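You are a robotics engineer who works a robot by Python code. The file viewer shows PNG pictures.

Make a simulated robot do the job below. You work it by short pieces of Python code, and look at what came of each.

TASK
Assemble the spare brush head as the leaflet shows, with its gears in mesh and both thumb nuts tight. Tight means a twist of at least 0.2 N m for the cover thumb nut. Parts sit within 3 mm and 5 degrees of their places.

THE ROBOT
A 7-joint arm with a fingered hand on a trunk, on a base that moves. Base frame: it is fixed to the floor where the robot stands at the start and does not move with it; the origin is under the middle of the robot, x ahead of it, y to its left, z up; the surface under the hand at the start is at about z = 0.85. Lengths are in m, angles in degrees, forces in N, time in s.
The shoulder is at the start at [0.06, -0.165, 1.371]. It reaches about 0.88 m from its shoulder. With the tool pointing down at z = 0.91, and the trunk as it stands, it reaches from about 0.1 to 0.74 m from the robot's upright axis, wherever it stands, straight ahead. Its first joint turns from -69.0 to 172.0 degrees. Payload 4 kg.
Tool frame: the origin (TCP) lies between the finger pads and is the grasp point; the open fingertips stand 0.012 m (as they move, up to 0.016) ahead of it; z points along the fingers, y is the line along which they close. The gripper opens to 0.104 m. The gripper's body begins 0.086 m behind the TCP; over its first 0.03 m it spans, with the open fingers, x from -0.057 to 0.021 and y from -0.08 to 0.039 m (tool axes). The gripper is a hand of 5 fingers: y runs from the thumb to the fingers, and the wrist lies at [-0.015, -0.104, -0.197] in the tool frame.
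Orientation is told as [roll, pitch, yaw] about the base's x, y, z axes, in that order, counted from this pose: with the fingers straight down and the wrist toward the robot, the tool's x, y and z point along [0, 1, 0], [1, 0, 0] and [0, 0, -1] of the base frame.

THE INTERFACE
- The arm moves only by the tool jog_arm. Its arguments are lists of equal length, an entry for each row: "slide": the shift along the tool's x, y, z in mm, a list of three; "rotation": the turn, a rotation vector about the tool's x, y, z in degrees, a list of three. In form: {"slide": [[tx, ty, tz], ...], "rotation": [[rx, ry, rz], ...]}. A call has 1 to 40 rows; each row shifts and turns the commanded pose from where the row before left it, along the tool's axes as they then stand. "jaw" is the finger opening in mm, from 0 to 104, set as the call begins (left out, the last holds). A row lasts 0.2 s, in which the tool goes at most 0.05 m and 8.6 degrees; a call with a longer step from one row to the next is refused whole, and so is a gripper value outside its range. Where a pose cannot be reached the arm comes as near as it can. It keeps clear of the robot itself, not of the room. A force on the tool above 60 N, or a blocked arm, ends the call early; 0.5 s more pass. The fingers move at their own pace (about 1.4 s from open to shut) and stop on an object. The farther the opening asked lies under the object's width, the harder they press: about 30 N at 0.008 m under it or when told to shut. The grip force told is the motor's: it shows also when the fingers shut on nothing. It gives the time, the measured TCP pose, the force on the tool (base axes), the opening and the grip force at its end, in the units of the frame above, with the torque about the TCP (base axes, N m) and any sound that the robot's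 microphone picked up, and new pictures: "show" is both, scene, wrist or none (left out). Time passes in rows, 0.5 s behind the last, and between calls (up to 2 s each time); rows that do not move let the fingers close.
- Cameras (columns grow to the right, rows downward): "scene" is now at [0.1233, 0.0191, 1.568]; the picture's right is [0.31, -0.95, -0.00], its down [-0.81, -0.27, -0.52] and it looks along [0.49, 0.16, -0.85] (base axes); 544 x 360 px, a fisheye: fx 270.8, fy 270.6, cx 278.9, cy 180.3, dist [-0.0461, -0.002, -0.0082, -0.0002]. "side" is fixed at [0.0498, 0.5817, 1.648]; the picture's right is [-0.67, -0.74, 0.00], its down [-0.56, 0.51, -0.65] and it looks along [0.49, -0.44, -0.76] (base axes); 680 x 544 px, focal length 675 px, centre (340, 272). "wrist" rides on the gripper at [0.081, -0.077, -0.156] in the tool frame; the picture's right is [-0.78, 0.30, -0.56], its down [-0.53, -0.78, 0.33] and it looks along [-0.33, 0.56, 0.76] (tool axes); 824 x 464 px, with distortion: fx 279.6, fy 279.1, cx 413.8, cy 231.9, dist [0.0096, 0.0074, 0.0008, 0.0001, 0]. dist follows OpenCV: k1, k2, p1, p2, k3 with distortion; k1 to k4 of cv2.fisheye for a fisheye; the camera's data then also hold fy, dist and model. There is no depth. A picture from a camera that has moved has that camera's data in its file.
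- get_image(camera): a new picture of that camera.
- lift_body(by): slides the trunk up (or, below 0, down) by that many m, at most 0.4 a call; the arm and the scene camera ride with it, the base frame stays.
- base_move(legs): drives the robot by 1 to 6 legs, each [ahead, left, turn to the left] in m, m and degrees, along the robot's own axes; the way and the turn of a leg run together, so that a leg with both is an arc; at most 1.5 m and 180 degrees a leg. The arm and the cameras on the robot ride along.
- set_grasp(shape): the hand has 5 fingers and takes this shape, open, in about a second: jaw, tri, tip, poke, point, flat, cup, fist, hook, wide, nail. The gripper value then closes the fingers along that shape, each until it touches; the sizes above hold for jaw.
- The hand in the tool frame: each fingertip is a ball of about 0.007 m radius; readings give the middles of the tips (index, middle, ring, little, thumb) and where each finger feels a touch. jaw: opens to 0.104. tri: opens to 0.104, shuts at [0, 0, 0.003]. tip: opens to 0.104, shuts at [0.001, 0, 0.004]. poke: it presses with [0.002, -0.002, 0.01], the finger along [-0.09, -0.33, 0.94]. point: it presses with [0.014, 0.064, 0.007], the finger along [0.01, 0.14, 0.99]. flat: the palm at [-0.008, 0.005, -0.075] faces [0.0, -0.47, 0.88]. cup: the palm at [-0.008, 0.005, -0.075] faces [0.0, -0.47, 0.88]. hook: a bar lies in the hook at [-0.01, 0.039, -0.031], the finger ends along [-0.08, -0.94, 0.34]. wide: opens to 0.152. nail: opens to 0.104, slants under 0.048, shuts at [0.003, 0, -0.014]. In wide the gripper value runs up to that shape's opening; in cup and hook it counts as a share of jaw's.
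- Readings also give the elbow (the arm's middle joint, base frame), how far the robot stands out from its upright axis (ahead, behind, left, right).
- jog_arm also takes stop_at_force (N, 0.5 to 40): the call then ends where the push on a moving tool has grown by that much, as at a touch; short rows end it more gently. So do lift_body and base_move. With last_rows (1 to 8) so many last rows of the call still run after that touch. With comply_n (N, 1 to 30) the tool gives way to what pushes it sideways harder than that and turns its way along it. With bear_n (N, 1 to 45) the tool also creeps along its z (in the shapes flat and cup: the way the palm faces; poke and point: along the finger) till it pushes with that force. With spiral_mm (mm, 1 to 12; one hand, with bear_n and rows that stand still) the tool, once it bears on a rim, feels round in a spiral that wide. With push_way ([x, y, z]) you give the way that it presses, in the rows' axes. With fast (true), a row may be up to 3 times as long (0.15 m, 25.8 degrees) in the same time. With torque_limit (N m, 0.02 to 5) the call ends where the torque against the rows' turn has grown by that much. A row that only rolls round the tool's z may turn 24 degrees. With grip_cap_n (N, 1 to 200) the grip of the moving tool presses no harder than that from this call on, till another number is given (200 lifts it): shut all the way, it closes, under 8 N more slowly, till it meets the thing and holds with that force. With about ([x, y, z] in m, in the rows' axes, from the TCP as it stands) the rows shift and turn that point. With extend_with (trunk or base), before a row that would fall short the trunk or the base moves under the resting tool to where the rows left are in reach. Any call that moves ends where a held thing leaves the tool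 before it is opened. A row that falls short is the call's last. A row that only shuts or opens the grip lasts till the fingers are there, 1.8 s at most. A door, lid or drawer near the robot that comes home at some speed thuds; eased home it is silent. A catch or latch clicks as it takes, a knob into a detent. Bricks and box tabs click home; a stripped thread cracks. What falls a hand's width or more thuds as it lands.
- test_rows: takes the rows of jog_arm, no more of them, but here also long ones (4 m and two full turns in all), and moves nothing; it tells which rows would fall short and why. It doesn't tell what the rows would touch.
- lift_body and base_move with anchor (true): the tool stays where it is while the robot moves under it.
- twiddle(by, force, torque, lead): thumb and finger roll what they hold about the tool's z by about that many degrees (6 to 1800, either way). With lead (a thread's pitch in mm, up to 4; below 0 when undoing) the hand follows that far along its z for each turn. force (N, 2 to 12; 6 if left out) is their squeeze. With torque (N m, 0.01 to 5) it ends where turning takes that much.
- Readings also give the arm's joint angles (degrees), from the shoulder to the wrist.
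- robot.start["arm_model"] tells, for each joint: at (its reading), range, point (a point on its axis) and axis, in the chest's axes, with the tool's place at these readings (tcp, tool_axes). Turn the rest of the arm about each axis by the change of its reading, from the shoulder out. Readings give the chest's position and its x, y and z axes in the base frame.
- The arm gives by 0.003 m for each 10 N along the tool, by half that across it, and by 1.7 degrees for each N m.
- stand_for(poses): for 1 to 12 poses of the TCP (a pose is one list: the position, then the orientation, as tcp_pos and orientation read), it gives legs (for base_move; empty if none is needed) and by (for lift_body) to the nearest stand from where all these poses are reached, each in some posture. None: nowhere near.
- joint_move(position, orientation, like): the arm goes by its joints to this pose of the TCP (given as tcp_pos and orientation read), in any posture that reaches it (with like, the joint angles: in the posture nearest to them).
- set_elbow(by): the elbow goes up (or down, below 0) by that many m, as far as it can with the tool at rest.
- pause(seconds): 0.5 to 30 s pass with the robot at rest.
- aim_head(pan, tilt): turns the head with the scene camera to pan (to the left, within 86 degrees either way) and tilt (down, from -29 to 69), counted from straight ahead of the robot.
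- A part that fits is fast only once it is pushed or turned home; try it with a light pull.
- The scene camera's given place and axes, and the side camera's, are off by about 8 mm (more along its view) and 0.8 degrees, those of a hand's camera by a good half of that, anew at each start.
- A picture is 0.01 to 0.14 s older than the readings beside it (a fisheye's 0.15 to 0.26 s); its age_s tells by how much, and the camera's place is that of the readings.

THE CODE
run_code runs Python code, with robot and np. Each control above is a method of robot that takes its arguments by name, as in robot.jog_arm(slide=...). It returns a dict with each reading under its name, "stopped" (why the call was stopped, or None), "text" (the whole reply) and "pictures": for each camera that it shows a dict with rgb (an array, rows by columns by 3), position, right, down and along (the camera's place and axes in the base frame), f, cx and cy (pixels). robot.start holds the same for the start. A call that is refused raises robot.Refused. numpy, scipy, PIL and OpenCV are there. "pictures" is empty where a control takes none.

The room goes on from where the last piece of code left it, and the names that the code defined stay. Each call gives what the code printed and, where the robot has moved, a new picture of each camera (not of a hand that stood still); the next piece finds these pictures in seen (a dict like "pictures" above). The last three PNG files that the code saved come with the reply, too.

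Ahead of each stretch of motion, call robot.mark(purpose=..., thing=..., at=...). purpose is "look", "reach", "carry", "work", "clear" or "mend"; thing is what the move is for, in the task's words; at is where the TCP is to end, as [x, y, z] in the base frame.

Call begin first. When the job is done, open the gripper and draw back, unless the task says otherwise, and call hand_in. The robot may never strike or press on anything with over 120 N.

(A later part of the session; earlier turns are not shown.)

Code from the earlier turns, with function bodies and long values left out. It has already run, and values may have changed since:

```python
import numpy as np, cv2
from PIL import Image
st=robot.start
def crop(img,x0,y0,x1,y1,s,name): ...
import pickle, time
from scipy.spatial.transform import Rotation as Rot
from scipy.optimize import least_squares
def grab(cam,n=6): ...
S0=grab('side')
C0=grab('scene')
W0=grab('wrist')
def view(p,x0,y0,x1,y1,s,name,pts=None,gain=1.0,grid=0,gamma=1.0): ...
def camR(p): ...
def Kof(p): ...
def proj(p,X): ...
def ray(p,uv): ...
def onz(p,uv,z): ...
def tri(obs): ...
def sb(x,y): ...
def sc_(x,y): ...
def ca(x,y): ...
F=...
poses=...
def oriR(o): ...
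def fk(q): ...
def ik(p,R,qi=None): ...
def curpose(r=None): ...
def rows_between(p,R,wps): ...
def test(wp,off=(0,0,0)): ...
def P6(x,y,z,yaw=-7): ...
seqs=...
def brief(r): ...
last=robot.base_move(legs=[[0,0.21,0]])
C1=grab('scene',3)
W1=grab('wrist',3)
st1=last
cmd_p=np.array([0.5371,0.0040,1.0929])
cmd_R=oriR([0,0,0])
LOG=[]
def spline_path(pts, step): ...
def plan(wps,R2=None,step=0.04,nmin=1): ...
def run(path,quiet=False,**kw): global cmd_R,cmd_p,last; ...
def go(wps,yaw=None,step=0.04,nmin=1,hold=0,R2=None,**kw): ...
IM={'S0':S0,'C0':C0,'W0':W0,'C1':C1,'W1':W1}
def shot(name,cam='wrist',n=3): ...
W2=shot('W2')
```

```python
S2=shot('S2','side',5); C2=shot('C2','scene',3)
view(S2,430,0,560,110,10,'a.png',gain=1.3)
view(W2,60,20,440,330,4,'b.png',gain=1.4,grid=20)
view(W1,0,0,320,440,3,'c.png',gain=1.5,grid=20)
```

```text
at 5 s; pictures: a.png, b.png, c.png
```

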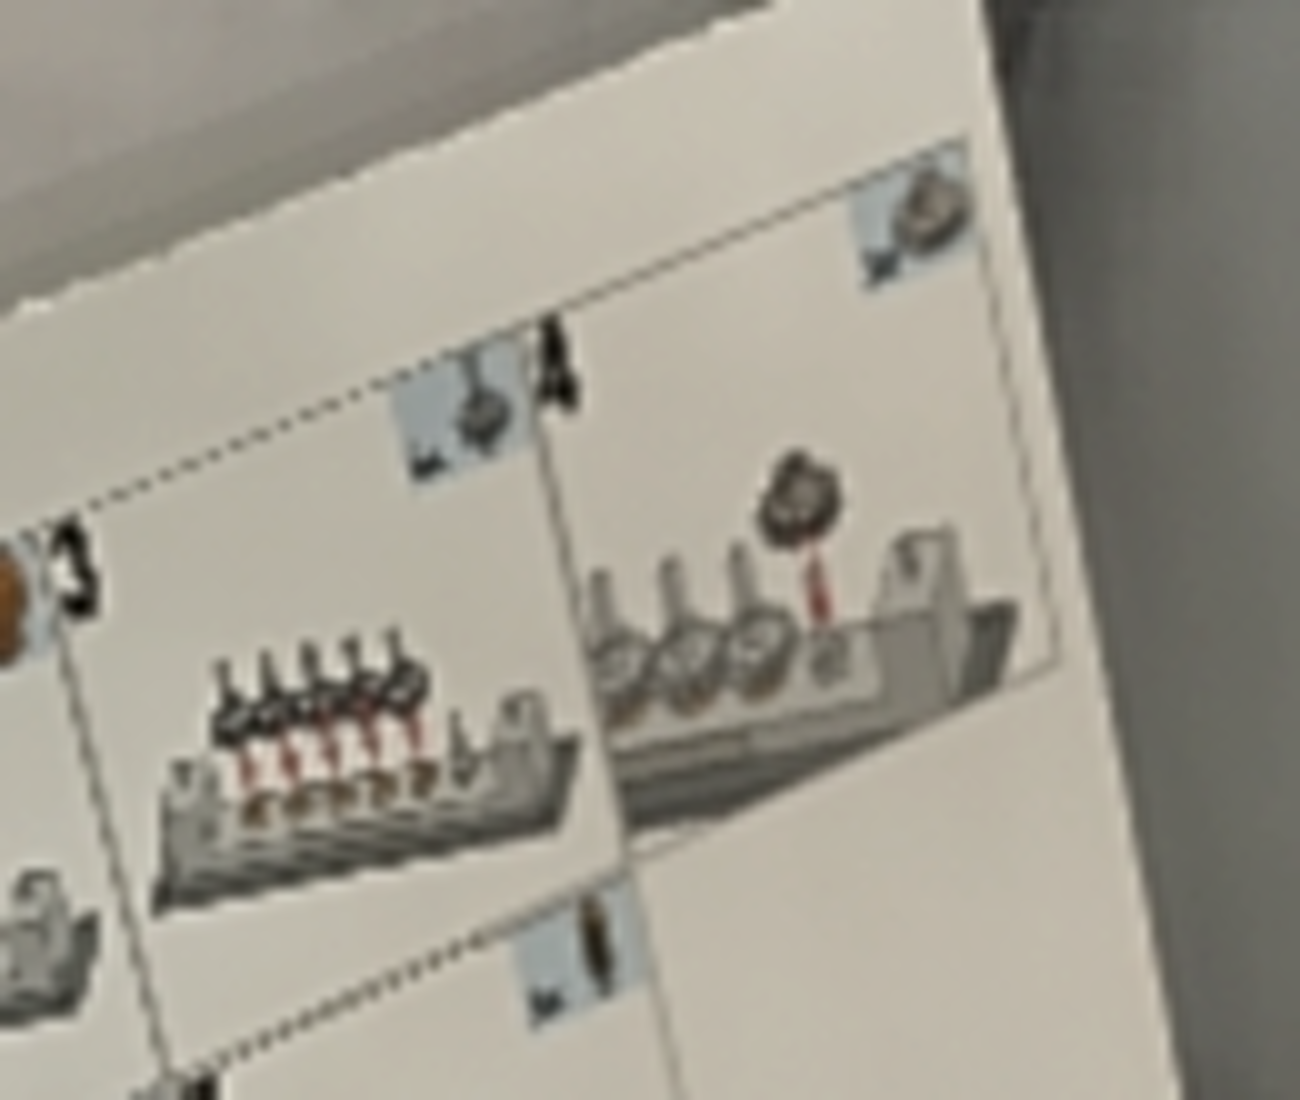

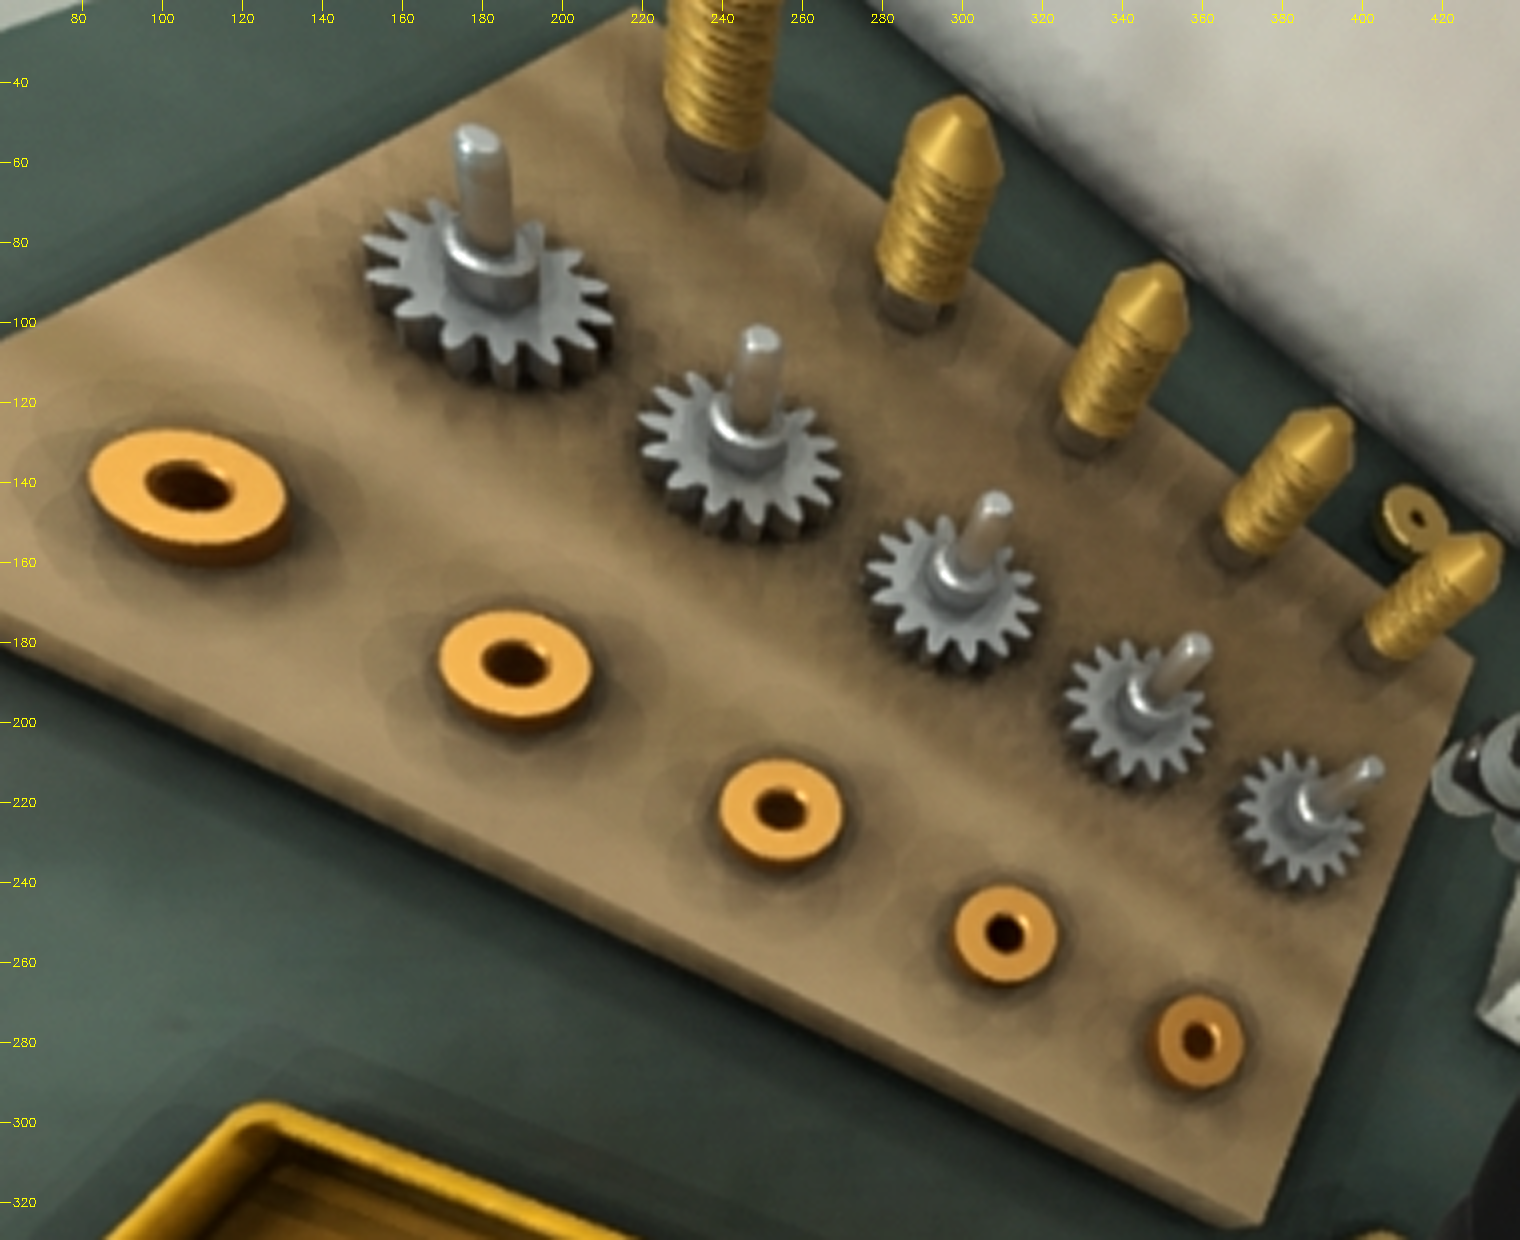

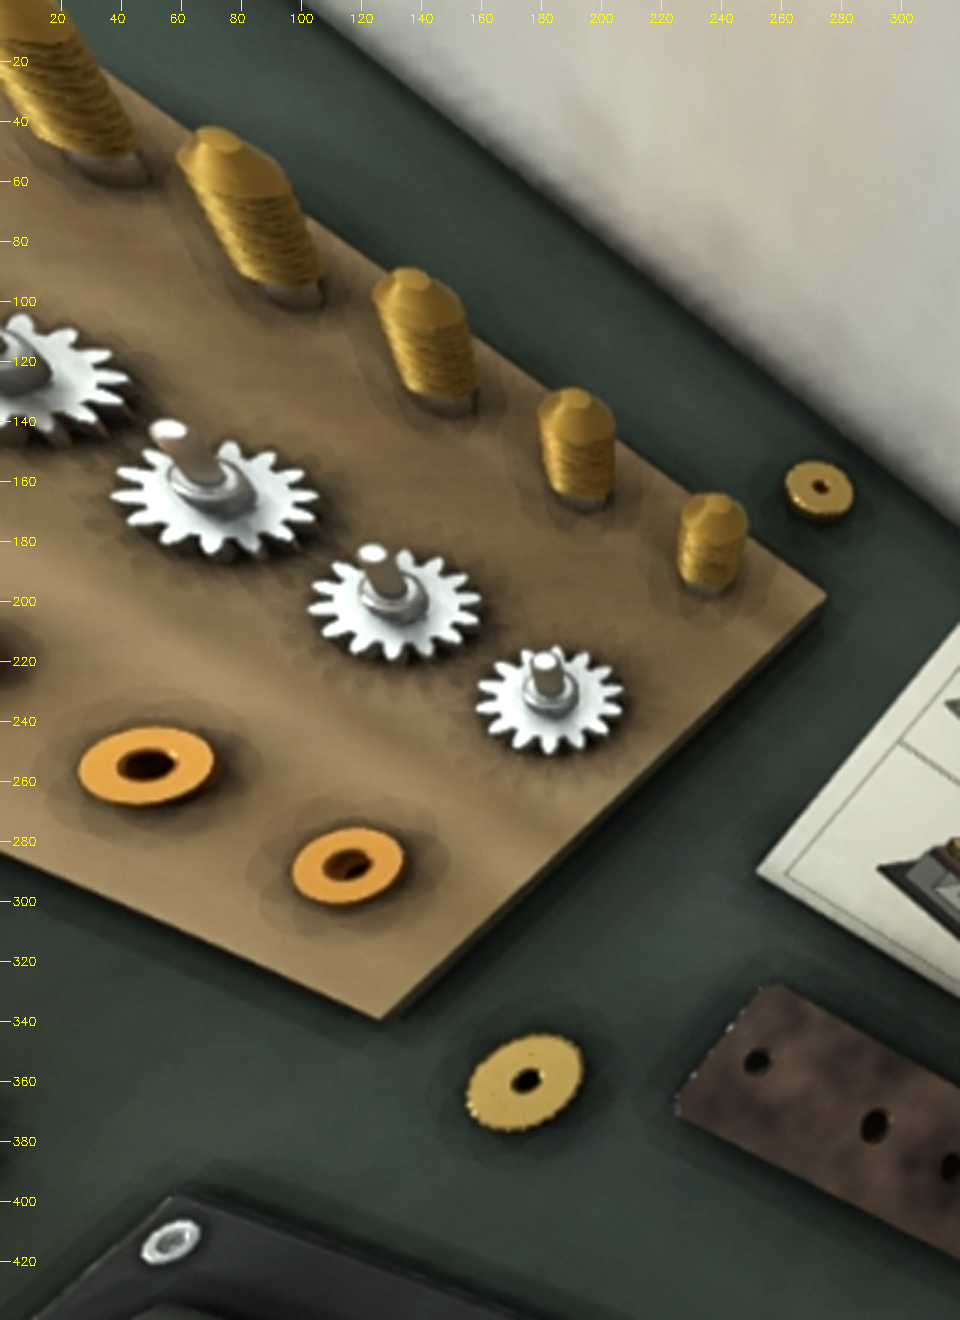

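```python
def w2(x,y): return np.array([60+x/4-0.5,20+y/4-0.5])
def w1(x,y): return np.array([x/3-0.5,y/3-0.5])
def w0(x,y): return np.array([x/3-0.5,y/3-0.5])
OBS={}
def ob(im,k,uv,s=0.4): OBS[(im,k)]=(np.array(uv,float),s)
for k,(a,b) in F.items():
    s=0.8 if k[:2] in('br','le','ta','bo','tr','st','g1','g2','g3','g5','pi') else 0.3
    if k in('trayFR','tableBL','boardFL','boardFR','g1'): continue
    ob('S0',k,a,s); ob('C0',k,b,s)
ob('S0','g1',sb(379,742),.6);ob('S0','g4',sb(969,425),.6)
for k,v in {'b1':(189,486),'b2':(516,663),'b3':(781,809),'b4':(1005,933),'b5':(1199,1041),'g1':(478,138),'g2':(762,338),'g3':(996,502),'g4':(1197,644),'g5':(1372,767),'nutB':(1417,517),'boardBR':(1474,660),'leafBL':(1477,1013)}.items(): ob('W2',k,w2(*v),0.4)
for k,v in {'b4':(146,765),'b5':(348,865),'g3':(168,429),'g4':(371,553),'g5':(544,661),'nutB':(820,487),'nutA':(525,1081),'boardBR':(827,597),'leafBL':(757,871),'c0':(756,1061),'c1':(874,1126),'scr0':(170,1241),'br5':(713,503)}.items(): ob('W1',k,w1(*v),0.4)
ob('S0','scr0',sc_(185,1069),.3); ob('W2','scr0',(347.5,392.5),.7)
ob('W1','leafTL',(422,85),1); ob('W2','leafTL',(665,57),1)
for k,v in {'c1':(198,869),'c2':(331,932),'c3':(452,990),'c4':(560,1044),'c5':(661,1094),'c6':(754,1143),'c7':(876,1204),'leafBL':(87,562)}.items(): ob('W0',k,w0(*v),0.4)
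for k,v in {'c2':(485,458),'c3':(582,403),'c4':(680,349),'c5':(771,293)}.items(): ob('S0',k,sc_(*v),.3)
view(W1,220,310,500,464,5,'a.png',gain=2,grid=10)
view(W2,330,170,520,464,4,'b.png',gain=1.6,grid=10,pts=proj(W2,np.array(last['tcp_pos'])+np.array(last['fingertips'])@oriR(last['orientation']).T))
view(C1,220,130,450,320,6,'c.png',gain=1.3,grid=10)
```

```text
at 5 s; pictures: a.png, b.png, c.png
```

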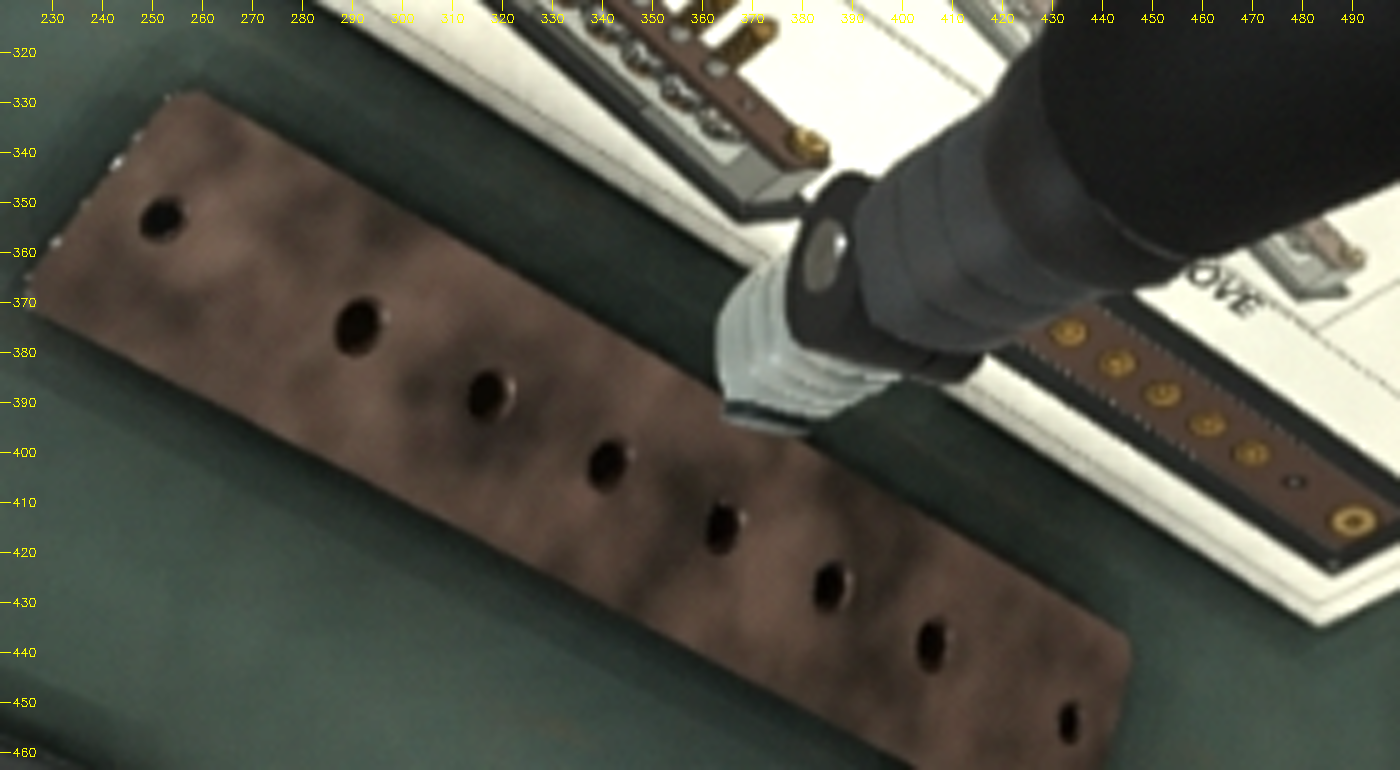

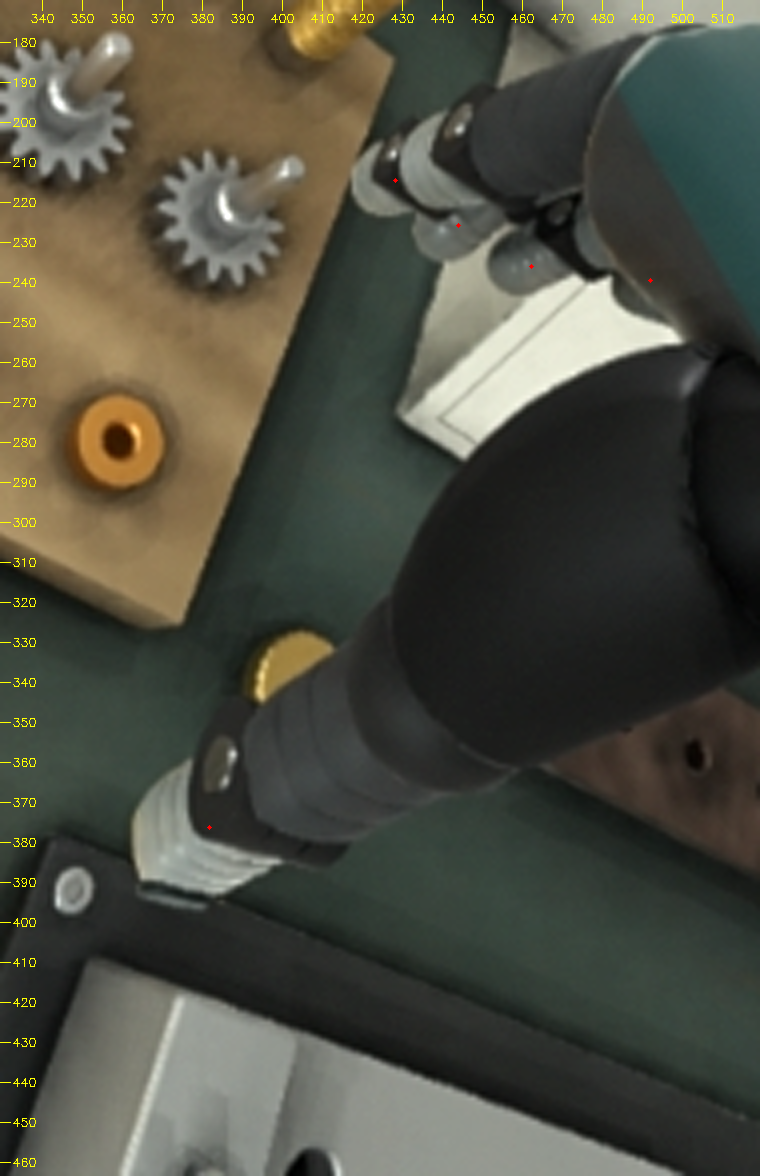

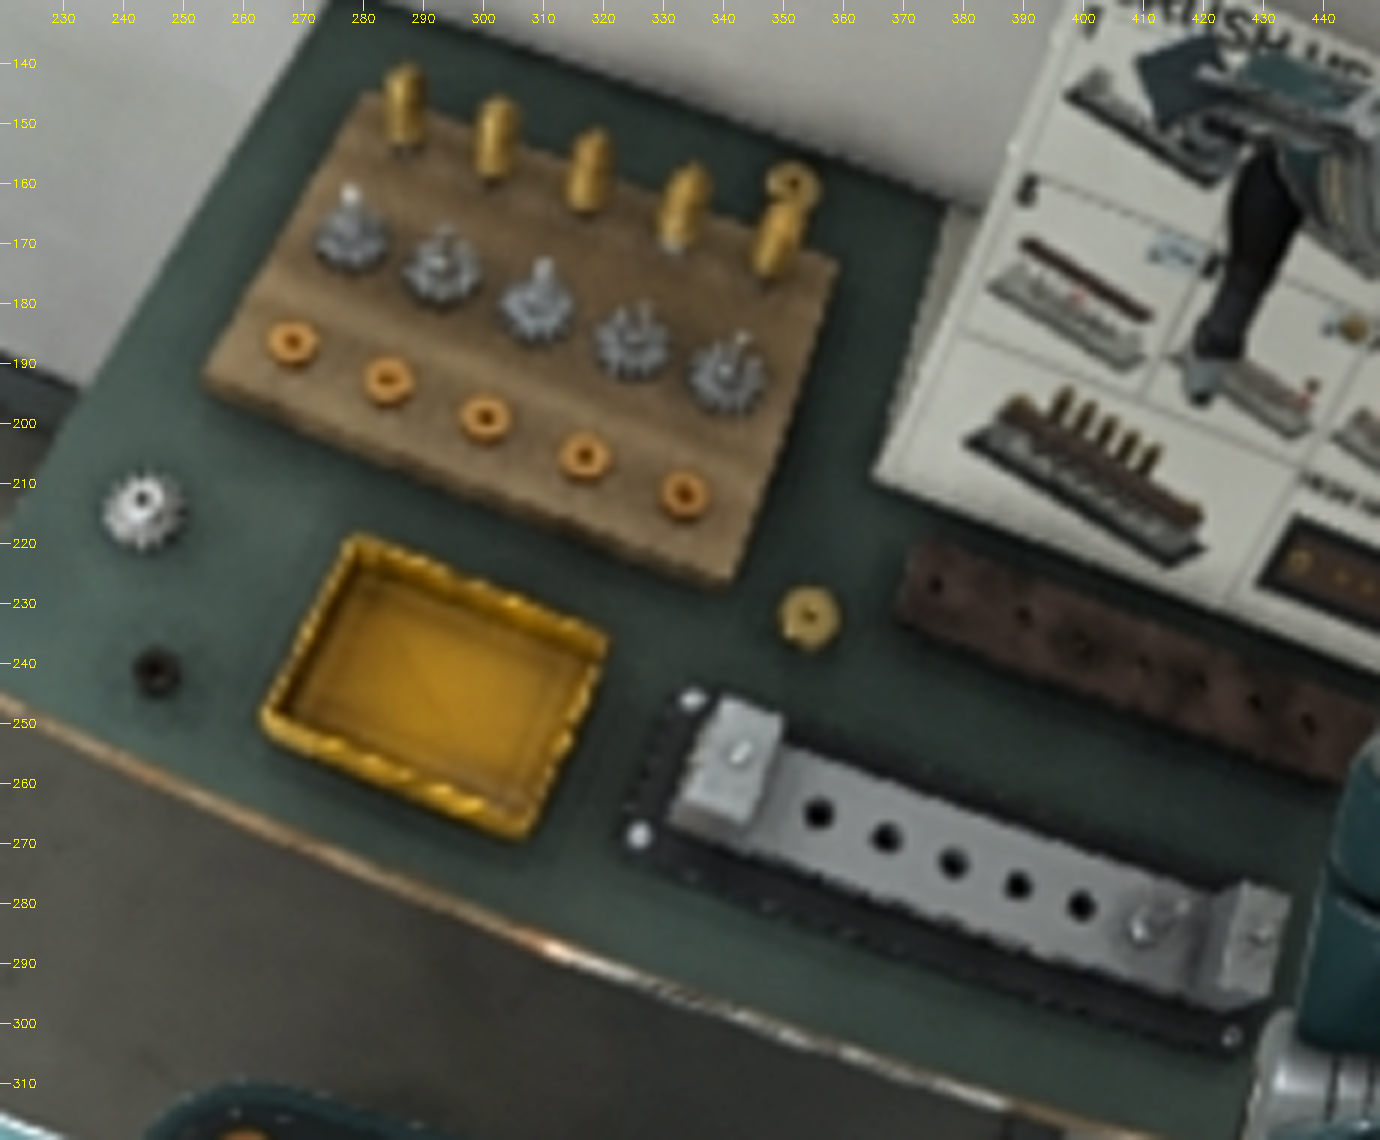

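```python
def c1(x,y): return np.array([220+x/6-.5,130+y/6-.5])
for k,v in {'b1':(292,343),'b2':(387,380),'b3':(486,417),'b4':(585,455),'b5':(685,494),'h1':(819,813),'h2':(887,837),'h3':(954,862),'h4':(1018,885),'h5':(1081,906),'nutA':(809,615),'nutB':(794,184),'c0':(935,584),'scr0':(692,698),'scr1':(638,835),'scr2':(1231,1035),'pin':(142,498),'g1':(350,192),'g3':(543,266),'g5':(741,339)}.items(): ob('C1',k,c1(*v),0.35)
for k,v in {'c2':(489,394),'c3':(609,464),'c4':(724,526),'c5':(831,586),'c6':(933,645),'c7':(1070,722)}.items(): ob('W1',k,(220+v[0]/5-.5,310+v[1]/5-.5),0.4)
TOOLOBS=[((0.0062,0.0582,0.003),(425.5,215),1.2),((-0.0112,0.0593,0.0039),(441,226.5),1.0),((-0.0283,0.0587,0.0002),(459.5,235.5),1.0)]
# nominal mount of wrist camera in the tool frame
def toolpose(p): return np.array(p['read']['tcp_pos']),oriR(p['read']['orientation'])
ms=[]
for k in('W0','W1','W2'):
    t,R=toolpose(IM[k]); ms.append((R.T@(IM[k]['position']-t),camR(IM[k])@R)); print(ms[-1][0],ms[-1][1].ravel())
MT0=np.mean([m[0] for m in ms],0); MR0=Rot.from_matrix([m[1] for m in ms]).mean().as_matrix()
def withpose(p,pos,R):
    q=dict(p); q['position']=pos; q['right'],q['down'],q['along']=R; return q
def rv(v): return Rot.from_rotvec(v).as_matrix()
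ZG=[['b1','b2','b3','b4','b5'],['h1','h2','h3','h4','h5'],['c%d'%i for i in range(8)],['g%d'%i for i in range(1,6)],['nutA','nutB'],['scr0','scr1','scr2'],['studL','studR'],['br1','br5']]
CAL={'W':np.zeros(6),'S':np.zeros(6),'C':np.zeros(6)}; DP={}; PTS={}
def wcam_tool(m=None):
    m=CAL['W'] if m is None else m
    return MT0+m[3:],rv(m[:3])@MR0
def cam(name,cal=None,dp=None):
    cal=CAL if cal is None else cal; dp=DP if dp is None else dp
    p=IM[name]; kind=name[0]; m=cal[kind]; d=dp.get(name,np.zeros(6))
    if kind=='W':
        t,R=toolpose(p); t=t+d[3:]; R=rv(d[:3])@R; mt,mR=wcam_tool(m)
        return withpose(p,t+R@mt,mR@R.T)
    R=camR(p)
    if kind=='S': d=np.zeros(6)
    return withpose(p,p['position']+R.T@m[3:]+d[3:],rv(m[:3])@R@rv(d[:3]).T)
EXTRA=[]
def BA(verbose=True):
    ims=sorted({i for i,k in OBS}); ks=sorted({k for i,k in OBS})
    cnt={k:sum(1 for i,kk in OBS if kk==k) for k in ks}
    ks=[k for k in ks if cnt[k]>1 or k in PTS]
    for k in ks:
        if k not in PTS: PTS[k]=tri([(cam(i),OBS[(i,k)][0]) for i in ims if (i,k) in OBS])[0]
    pim=[i for i in ims if i[0]!='S']
    x0=np.r_[CAL['W'],CAL['S'],CAL['C'],np.concatenate([DP.get(i,np.zeros(6)) for i in pim]),np.concatenate([PTS[k] for k in ks])]
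    per={i:[k for k in ks if (i,k) in OBS] for i in ims}
    def unpack(x):
        cal={'W':x[:6],'S':x[6:12],'C':x[12:18]}; dp={i:x[18+6*j:24+6*j] for j,i in enumerate(pim)}; o=18+6*len(pim)
        return cal,dp,{k:x[o+3*j:o+3*j+3] for j,k in enumerate(ks)}
    def f(x):
        cal,dp,pt=unpack(x); res=[]
        for i in ims:
            if not per[i]: continue
            uv=proj(cam(i,cal,dp),[pt[k] for k in per[i]])
            res.append(((uv-np.array([OBS[(i,k)][0] for k in per[i]]))/np.array([OBS[(i,k)][1] for k in per[i]])[:,None]).ravel())
        res+=[cal['W'][:3]/np.radians(.45),cal['W'][3:]/.004]
        for c in 'SC': res+=[cal[c][:3]/np.radians(.7),cal[c][3:]/.008]
        for i in pim: res+=[dp[i][:3]/np.radians(.15),dp[i][3:]/.001]
        for g in ZG:
            z=np.array([pt[k][2] for k in g if k in pt])
            if len(z)>1: res.append((z-z.mean())/.00015)
        mt,mR=wcam_tool(cal['W']); ct=withpose(IM['W0'],mt,mR)
        for X,uv,s in TOOLOBS: res.append((proj(ct,X)[0]-uv)/s)
        for e in EXTRA: res.append(np.atleast_1d(e(cal,dp,pt)))
        return np.concatenate(res)
    s=least_squares(f,x0,x_scale=0.001,loss='soft_l1',f_scale=1.5,max_nfev=25)
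    cal,dp,pt=unpack(s.x); CAL.update(cal); DP.update(dp); PTS.update(pt)
    if verbose:
        print('rms',np.sqrt(np.mean(s.fun**2)))
        for c in CAL: print(c,np.round(np.degrees(CAL[c][:3]),2),np.round(CAL[c][3:]*1000,1))
        for i in pim: print(i,np.round(np.degrees(DP[i][:3]),2),np.round(DP[i][3:]*1000,1))
        for (i,k),(uv,sg) in OBS.items():
            if k in pt:
                e=proj(cam(i),pt[k])[0]-uv
                if np.linalg.norm(e)>2.5*sg: print('  out',i,k,np.round(e,1))
    return s
t0=time.time(); s=BA(); print(time.time()-t0)
for k in sorted(PTS): print(k,np.round(PTS[k]*1000,1))
```

```text
[ 0.0806 -0.0787 -0.1538] [-0.7767  0.2952 -0.5564 -0.5339 -0.7772  0.3331 -0.3341  0.5557  0.7613]
[ 0.0823 -0.0782 -0.1558] [-0.7761  0.2942 -0.5577 -0.5337 -0.7775  0.3326 -0.3358  0.5558  0.7605]
[ 0.0811 -0.079  -0.1539] [-0.7769  0.2946 -0.5564 -0.5344 -0.7759  0.3353 -0.333   0.5578  0.7603]
rms 0.3762266766090161
W [ 0.25 -0.27  0.28] [-0.2  1.1 -0.6]
S [-0.17  0.32 -0.13] [-1.1  1.5  4.9]
C [-0.95 -0.08  0.17] [ 1.3 -0.6 -7.6]
C0 [ 0.02 -0.    0.02] [-0.1  0.1  0.2]
C1 [-0.02 -0.03 -0.01] [ 0.1 -0.1 -0.1]
W0 [-0.07  0.02 -0.08] [-0.3 -0.5 -0.2]
W1 [ 0.04 -0.03  0.06] [0.3 1.8 0.7]
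W2 [-0.01  0.03  0.02] [ 0.  -0.8 -0.5]
8.731200218200684
b1 [504.8 385.9 882.1]
b2 [499.4 334.4 882.1]
b3 [493.9 282.9 882.1]
b4 [488.5 231.6 882.1]
b5 [483.1 179.9 882.1]
boardBR [647.7 126.2 873.1]
br1 [644.4 370.4 941.2]
br5 [621.7 165.7 941.2]
c0 [474.5  47.2 875.6]
c1 [469.3  -2.1 875.6]
c2 [465.9 -36.9 875.6]
c3 [462.2 -71.6 875.6]
c4 [ 458.5 -106.1  875.6]
c5 [ 455.1 -140.6  875.6]
c6 [ 451.1 -175.5  875.6]
c7 [ 446.1 -224.7  875.6]
g1 [574.2 378.5 920. ]
g2 [568.6 327.1 920. ]
g3 [563.2 276.  920. ]
g4 [557.8 224.5 920. ]
g5 [552.4 172.9 920. ]
h1 [347.8  80.4 873.3]
h2 [344.3  45.8 873.3]
h3 [340.4  11.  873.3]
h4 [336.9 -23.7 873.3]
h5 [333.1 -58.1 873.3]
leafBL [535.7  84.7 855.2]
leafBR [ 492.1 -333.1  854.9]
leafTL [ 683.4   67.7 1116.3]
nutA [446.7 104.7 866.8]
nutB [697.6 158.9 866.8]
pin [404.2 427.6 872.3]
scr0 [391.  149.7 860.7]
scr1 [319.9 157.1 860.7]
scr2 [ 286.6 -161.8  860.7]
studL [352.9 129.8 918.9]
studR [ 324.  -140.9  918.9]
at 5 s; pictures: none, as the robot has not moved
```

```python
EXTRA[:]=[lambda c,d,p:(np.linalg.norm(p['b1']-p['b5'])-0.208)/0.0003, lambda c,d,p:(np.linalg.norm(p['h1']-p['h5'])-0.14)/0.0003, lambda c,d,p:(np.linalg.norm(p['c1']-p['c6'])-0.175)/0.0003]
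s=BA(False)
for k in sorted(PTS): print(k,np.round(PTS[k]*1000,1),end='; ')
def circ(c,r,n=48):
    a=np.linspace(0,2*np.pi,n,endpoint=False); return np.array(c)+np.c_[r*np.cos(a),r*np.sin(a),0*a]
def overlay(p,box,s,name,curves,gain=1.3,gamma=1.0,grid=10):
    x0,y0,x1,y1=[int(b) for b in box]; x0=max(0,x0); y0=max(0,y0)
    im=view(p,x0,y0,x1,y1,s,None,gain=gain,gamma=gamma,grid=grid)
    cols=[(255,0,0),(0,255,255),(0,255,0),(255,0,255),(255,255,255),(80,80,255)]
    for j,cv in enumerate(curves):
        for q in proj(p,cv): cv2.circle(im,(int(round((q[0]-x0+.5)*s)),int(round((q[1]-y0+.5)*s))),1,cols[j%6],-1)
    if name: Image.fromarray(im).save(name)
    return im
Z=lambda z:np.array([0,0,z])
c=cam('W2')
overlay(c,(70,30,280,215),7,'a.png',[circ(PTS['b1'],.012),circ(PTS['b1']-Z(.008),.012),circ(PTS['b2'],.012),circ(PTS['b2']-Z(.008),.012),circ(PTS['b2'],.0045),circ(PTS['g1'],.004),circ(PTS['g1']-Z(.027),.0075),circ(PTS['g1']-Z(.037),.02),circ(PTS['g1']-Z(.047),.02)])
c=cam('S0')
overlay(c,(200,330,290,410),14,'b.png',[circ(PTS['b1'],.012),circ(PTS['b1']-Z(.008),.012),circ(PTS['b2'],.012),circ(PTS['b2']-Z(.008),.012)])
```

```text
b1 [505.2 386.8 880.7]; b2 [499.8 335.  880.8]; b3 [494.3 283.4 880.8]; b4 [488.8 231.9 880.8]; b5 [483.4 180.  880.7]; boardBR [648.6 126.1 871.7]; br1 [645.3 371.2 940. ]; br5 [622.4 165.8 940. ]; c0 [474.7  46.9 874.3]; c1 [469.6  -2.5 874.3]; c2 [466.1 -37.4 874.3]; c3 [462.4 -72.3 874.3]; c4 [ 458.7 -106.9  874.3]; c5 [ 455.3 -141.6  874.3]; c6 [ 451.2 -176.5  874.3]; c7 [ 446.3 -225.9  874.3]; g1 [574.8 379.3 918.8]; g2 [569.3 327.7 918.8]; g3 [563.8 276.4 918.8]; g4 [558.4 224.8 918.8]; g5 [553.  172.9 918.8]; h1 [347.7  80.3 871.9]; h2 [344.1  45.5 871.9]; h3 [340.2  10.5 871.9]; h4 [336.7 -24.3 871.9]; h5 [332.9 -58.9 871.9]; leafBL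 [536.2  84.5 853.8]; leafBR [ 492.4 -334.8  853.5]; leafTL [ 684.4   67.4 1115.7]; nutA [446.9 104.6 865.4]; nutB [698.7 158.9 865.4]; pin [404.2 428.6 870.9]; scr0 [391.  149.7 859.3]; scr1 [319.6 157.1 859.3]; scr2 [ 286.2 -162.9  859.3]; studL [352.8 129.8 917.7]; studR [ 323.7 -141.9  917.7];
at 5 s; pictures: a.png, b.png
```

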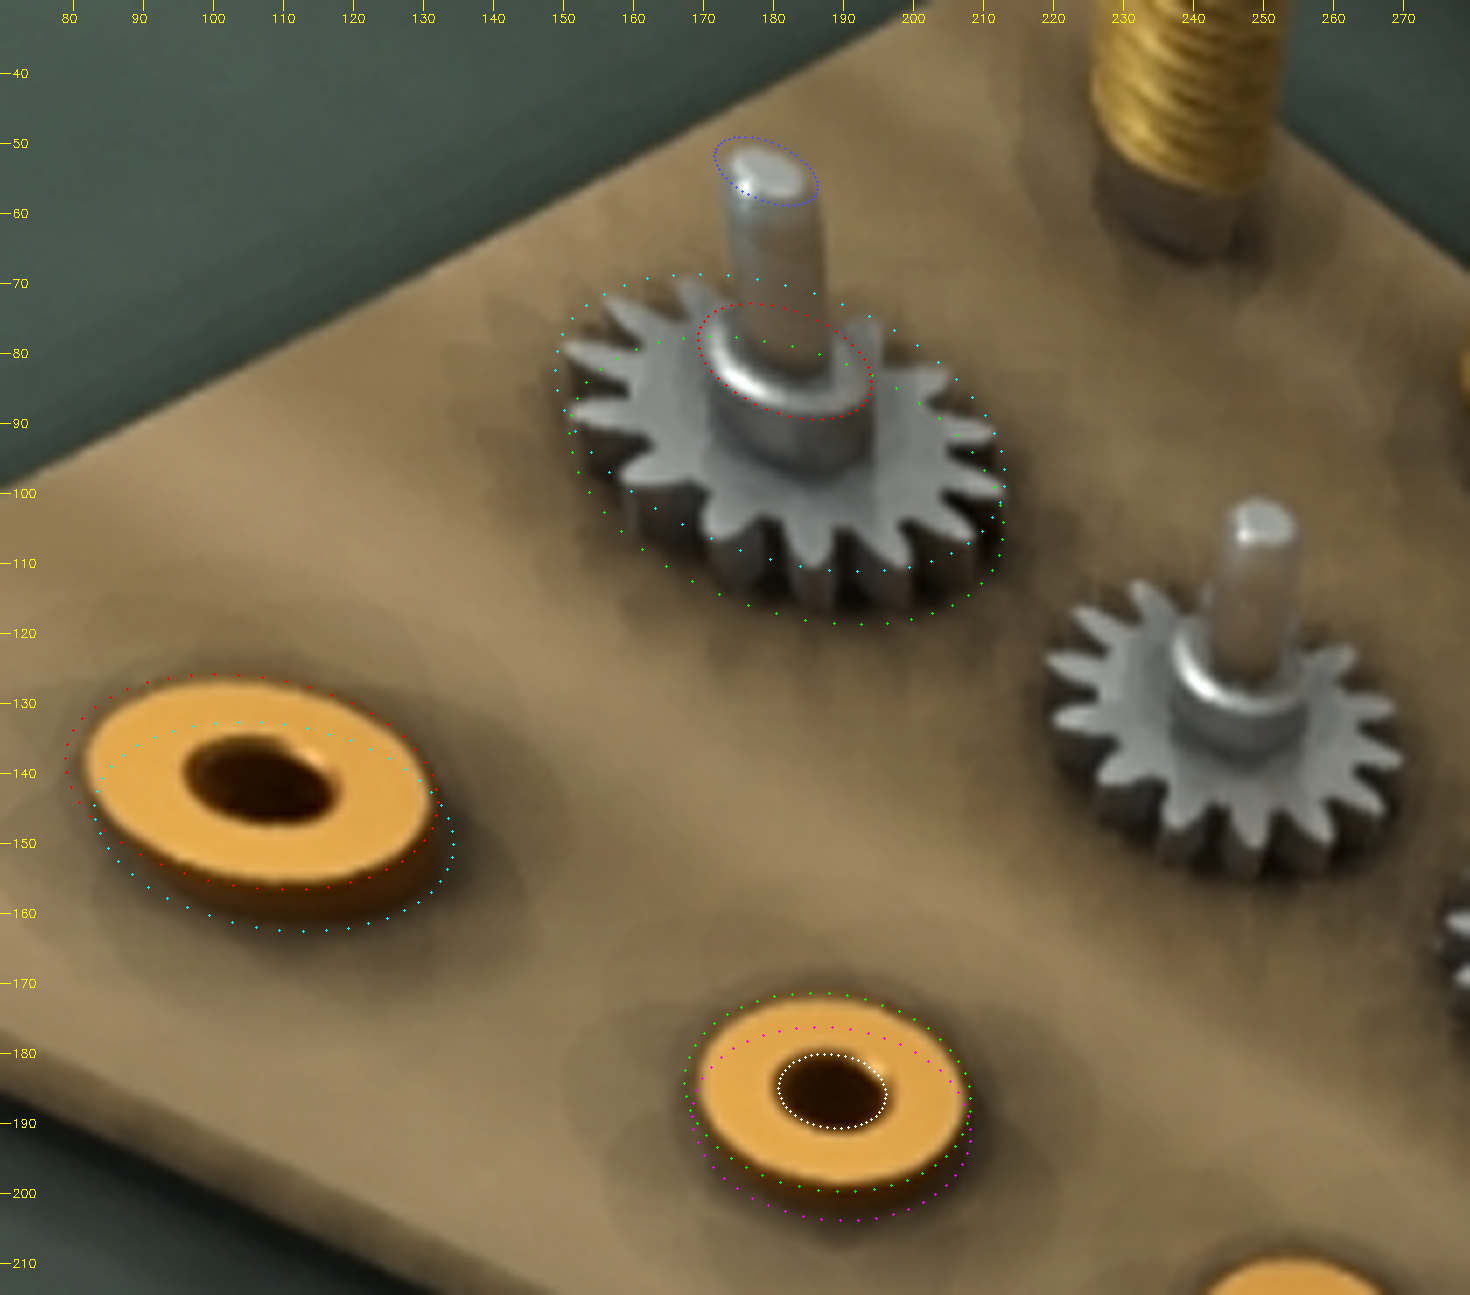

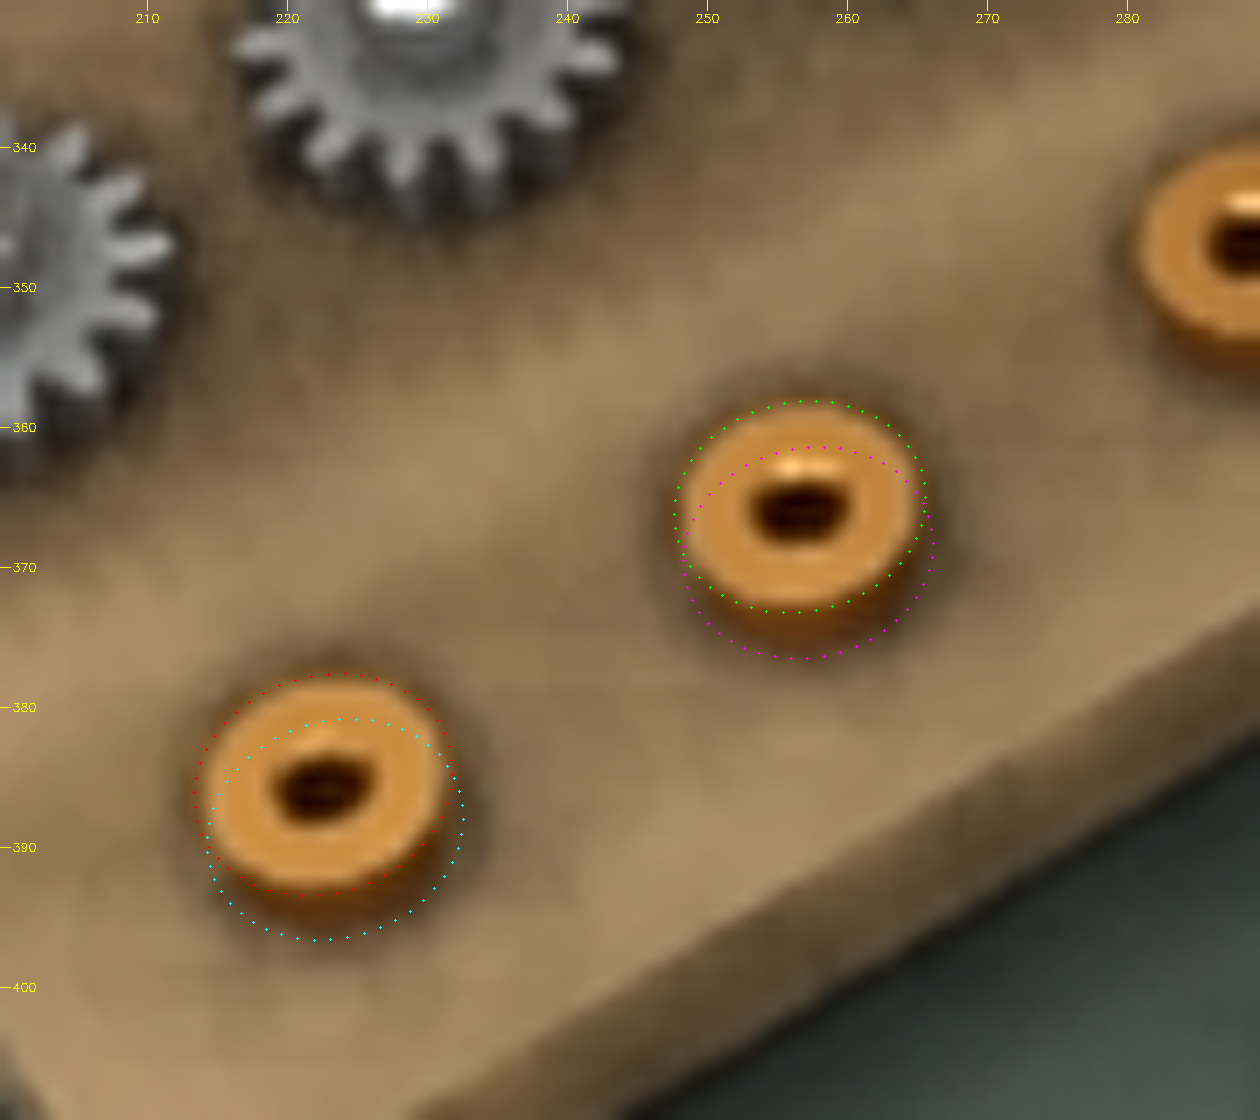

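```python
last=robot.set_grasp(shape='nail'); print(last['text'])
go([[0.4834,0.179,0.925]],jaw=34,step=0.02,nmin=5)
print(last['fingertips'])
W3=shot('W3')
view(W3,290,170,520,400,6,'a.png',gain=1.5,grid=10,pts=proj(cam('W3'),np.array(last['tcp_pos'])+np.array(last['fingertips'])@oriR(last['orientation']).T))
```

```text
clock: 6.0
tcp_pos: [0.4621, 0.1786, 0.978]
orientation: [-0.2, 0.3, -6.7]
wrist_force: [0.1, -0.4, 1.0]
torque: [0.03, 0.01, -0.01]
gripper_width: 0.0979
finger_force: 0.1
shape: nail
fingertips: [[-0.0004, 0.0582, 0.0017], [-0.0086, -0.0031, -0.042], [-0.0253, -0.0069, -0.0518], [-0.0363, -0.0088, -0.055], [-0.0001, -0.0595, 0.0019]]
joint angles: [10.0, 11.8, -35.3, 117.3, -9.6, -91.5, 41.8]
elbow: [0.1347, -0.0151, 1.0456]
trunk travel left (down, up): [-0.866, 0.044]
robot x, y, heading: [-0.0033, 0.2101, 0.2]
stands out: [0.528, 0.24, 0.24, 0.294]
chest position: [0.0027, 0.2073, 1.3706]
chest axes: [[1.0, -0.0001, -0.0015], [0.0001, 1.0, 0.0015], [0.0015, -0.0015, 1.0]]
head pan, tilt: [18.2, 58.7]
stopped=None | clock=7.8 | tcp_pos=[0.4827, 0.1803, 0.9273] | orientation=[-0.2, 0.3, -6.7] | wrist_force=[0.4, -0.3, -0.3] | torque=[0.0, 0.01, 0.03] | gripper_width=0.0379 | finger_force=13.4
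    {"joints allow a turn about the tool's z of": [60.0, -240.0]}
    read-cmd mm [-0.7  1.3  2.3]
[[0.0027, 0.0235, -0.0142], [-0.0092, -0.0038, -0.0476], [-0.0247, -0.0074, -0.0548], [-0.0365, -0.0089, -0.0618], [0.002, -0.0275, -0.0148]]
at 8 s; pictures: scene, wrist, side, a.png
```

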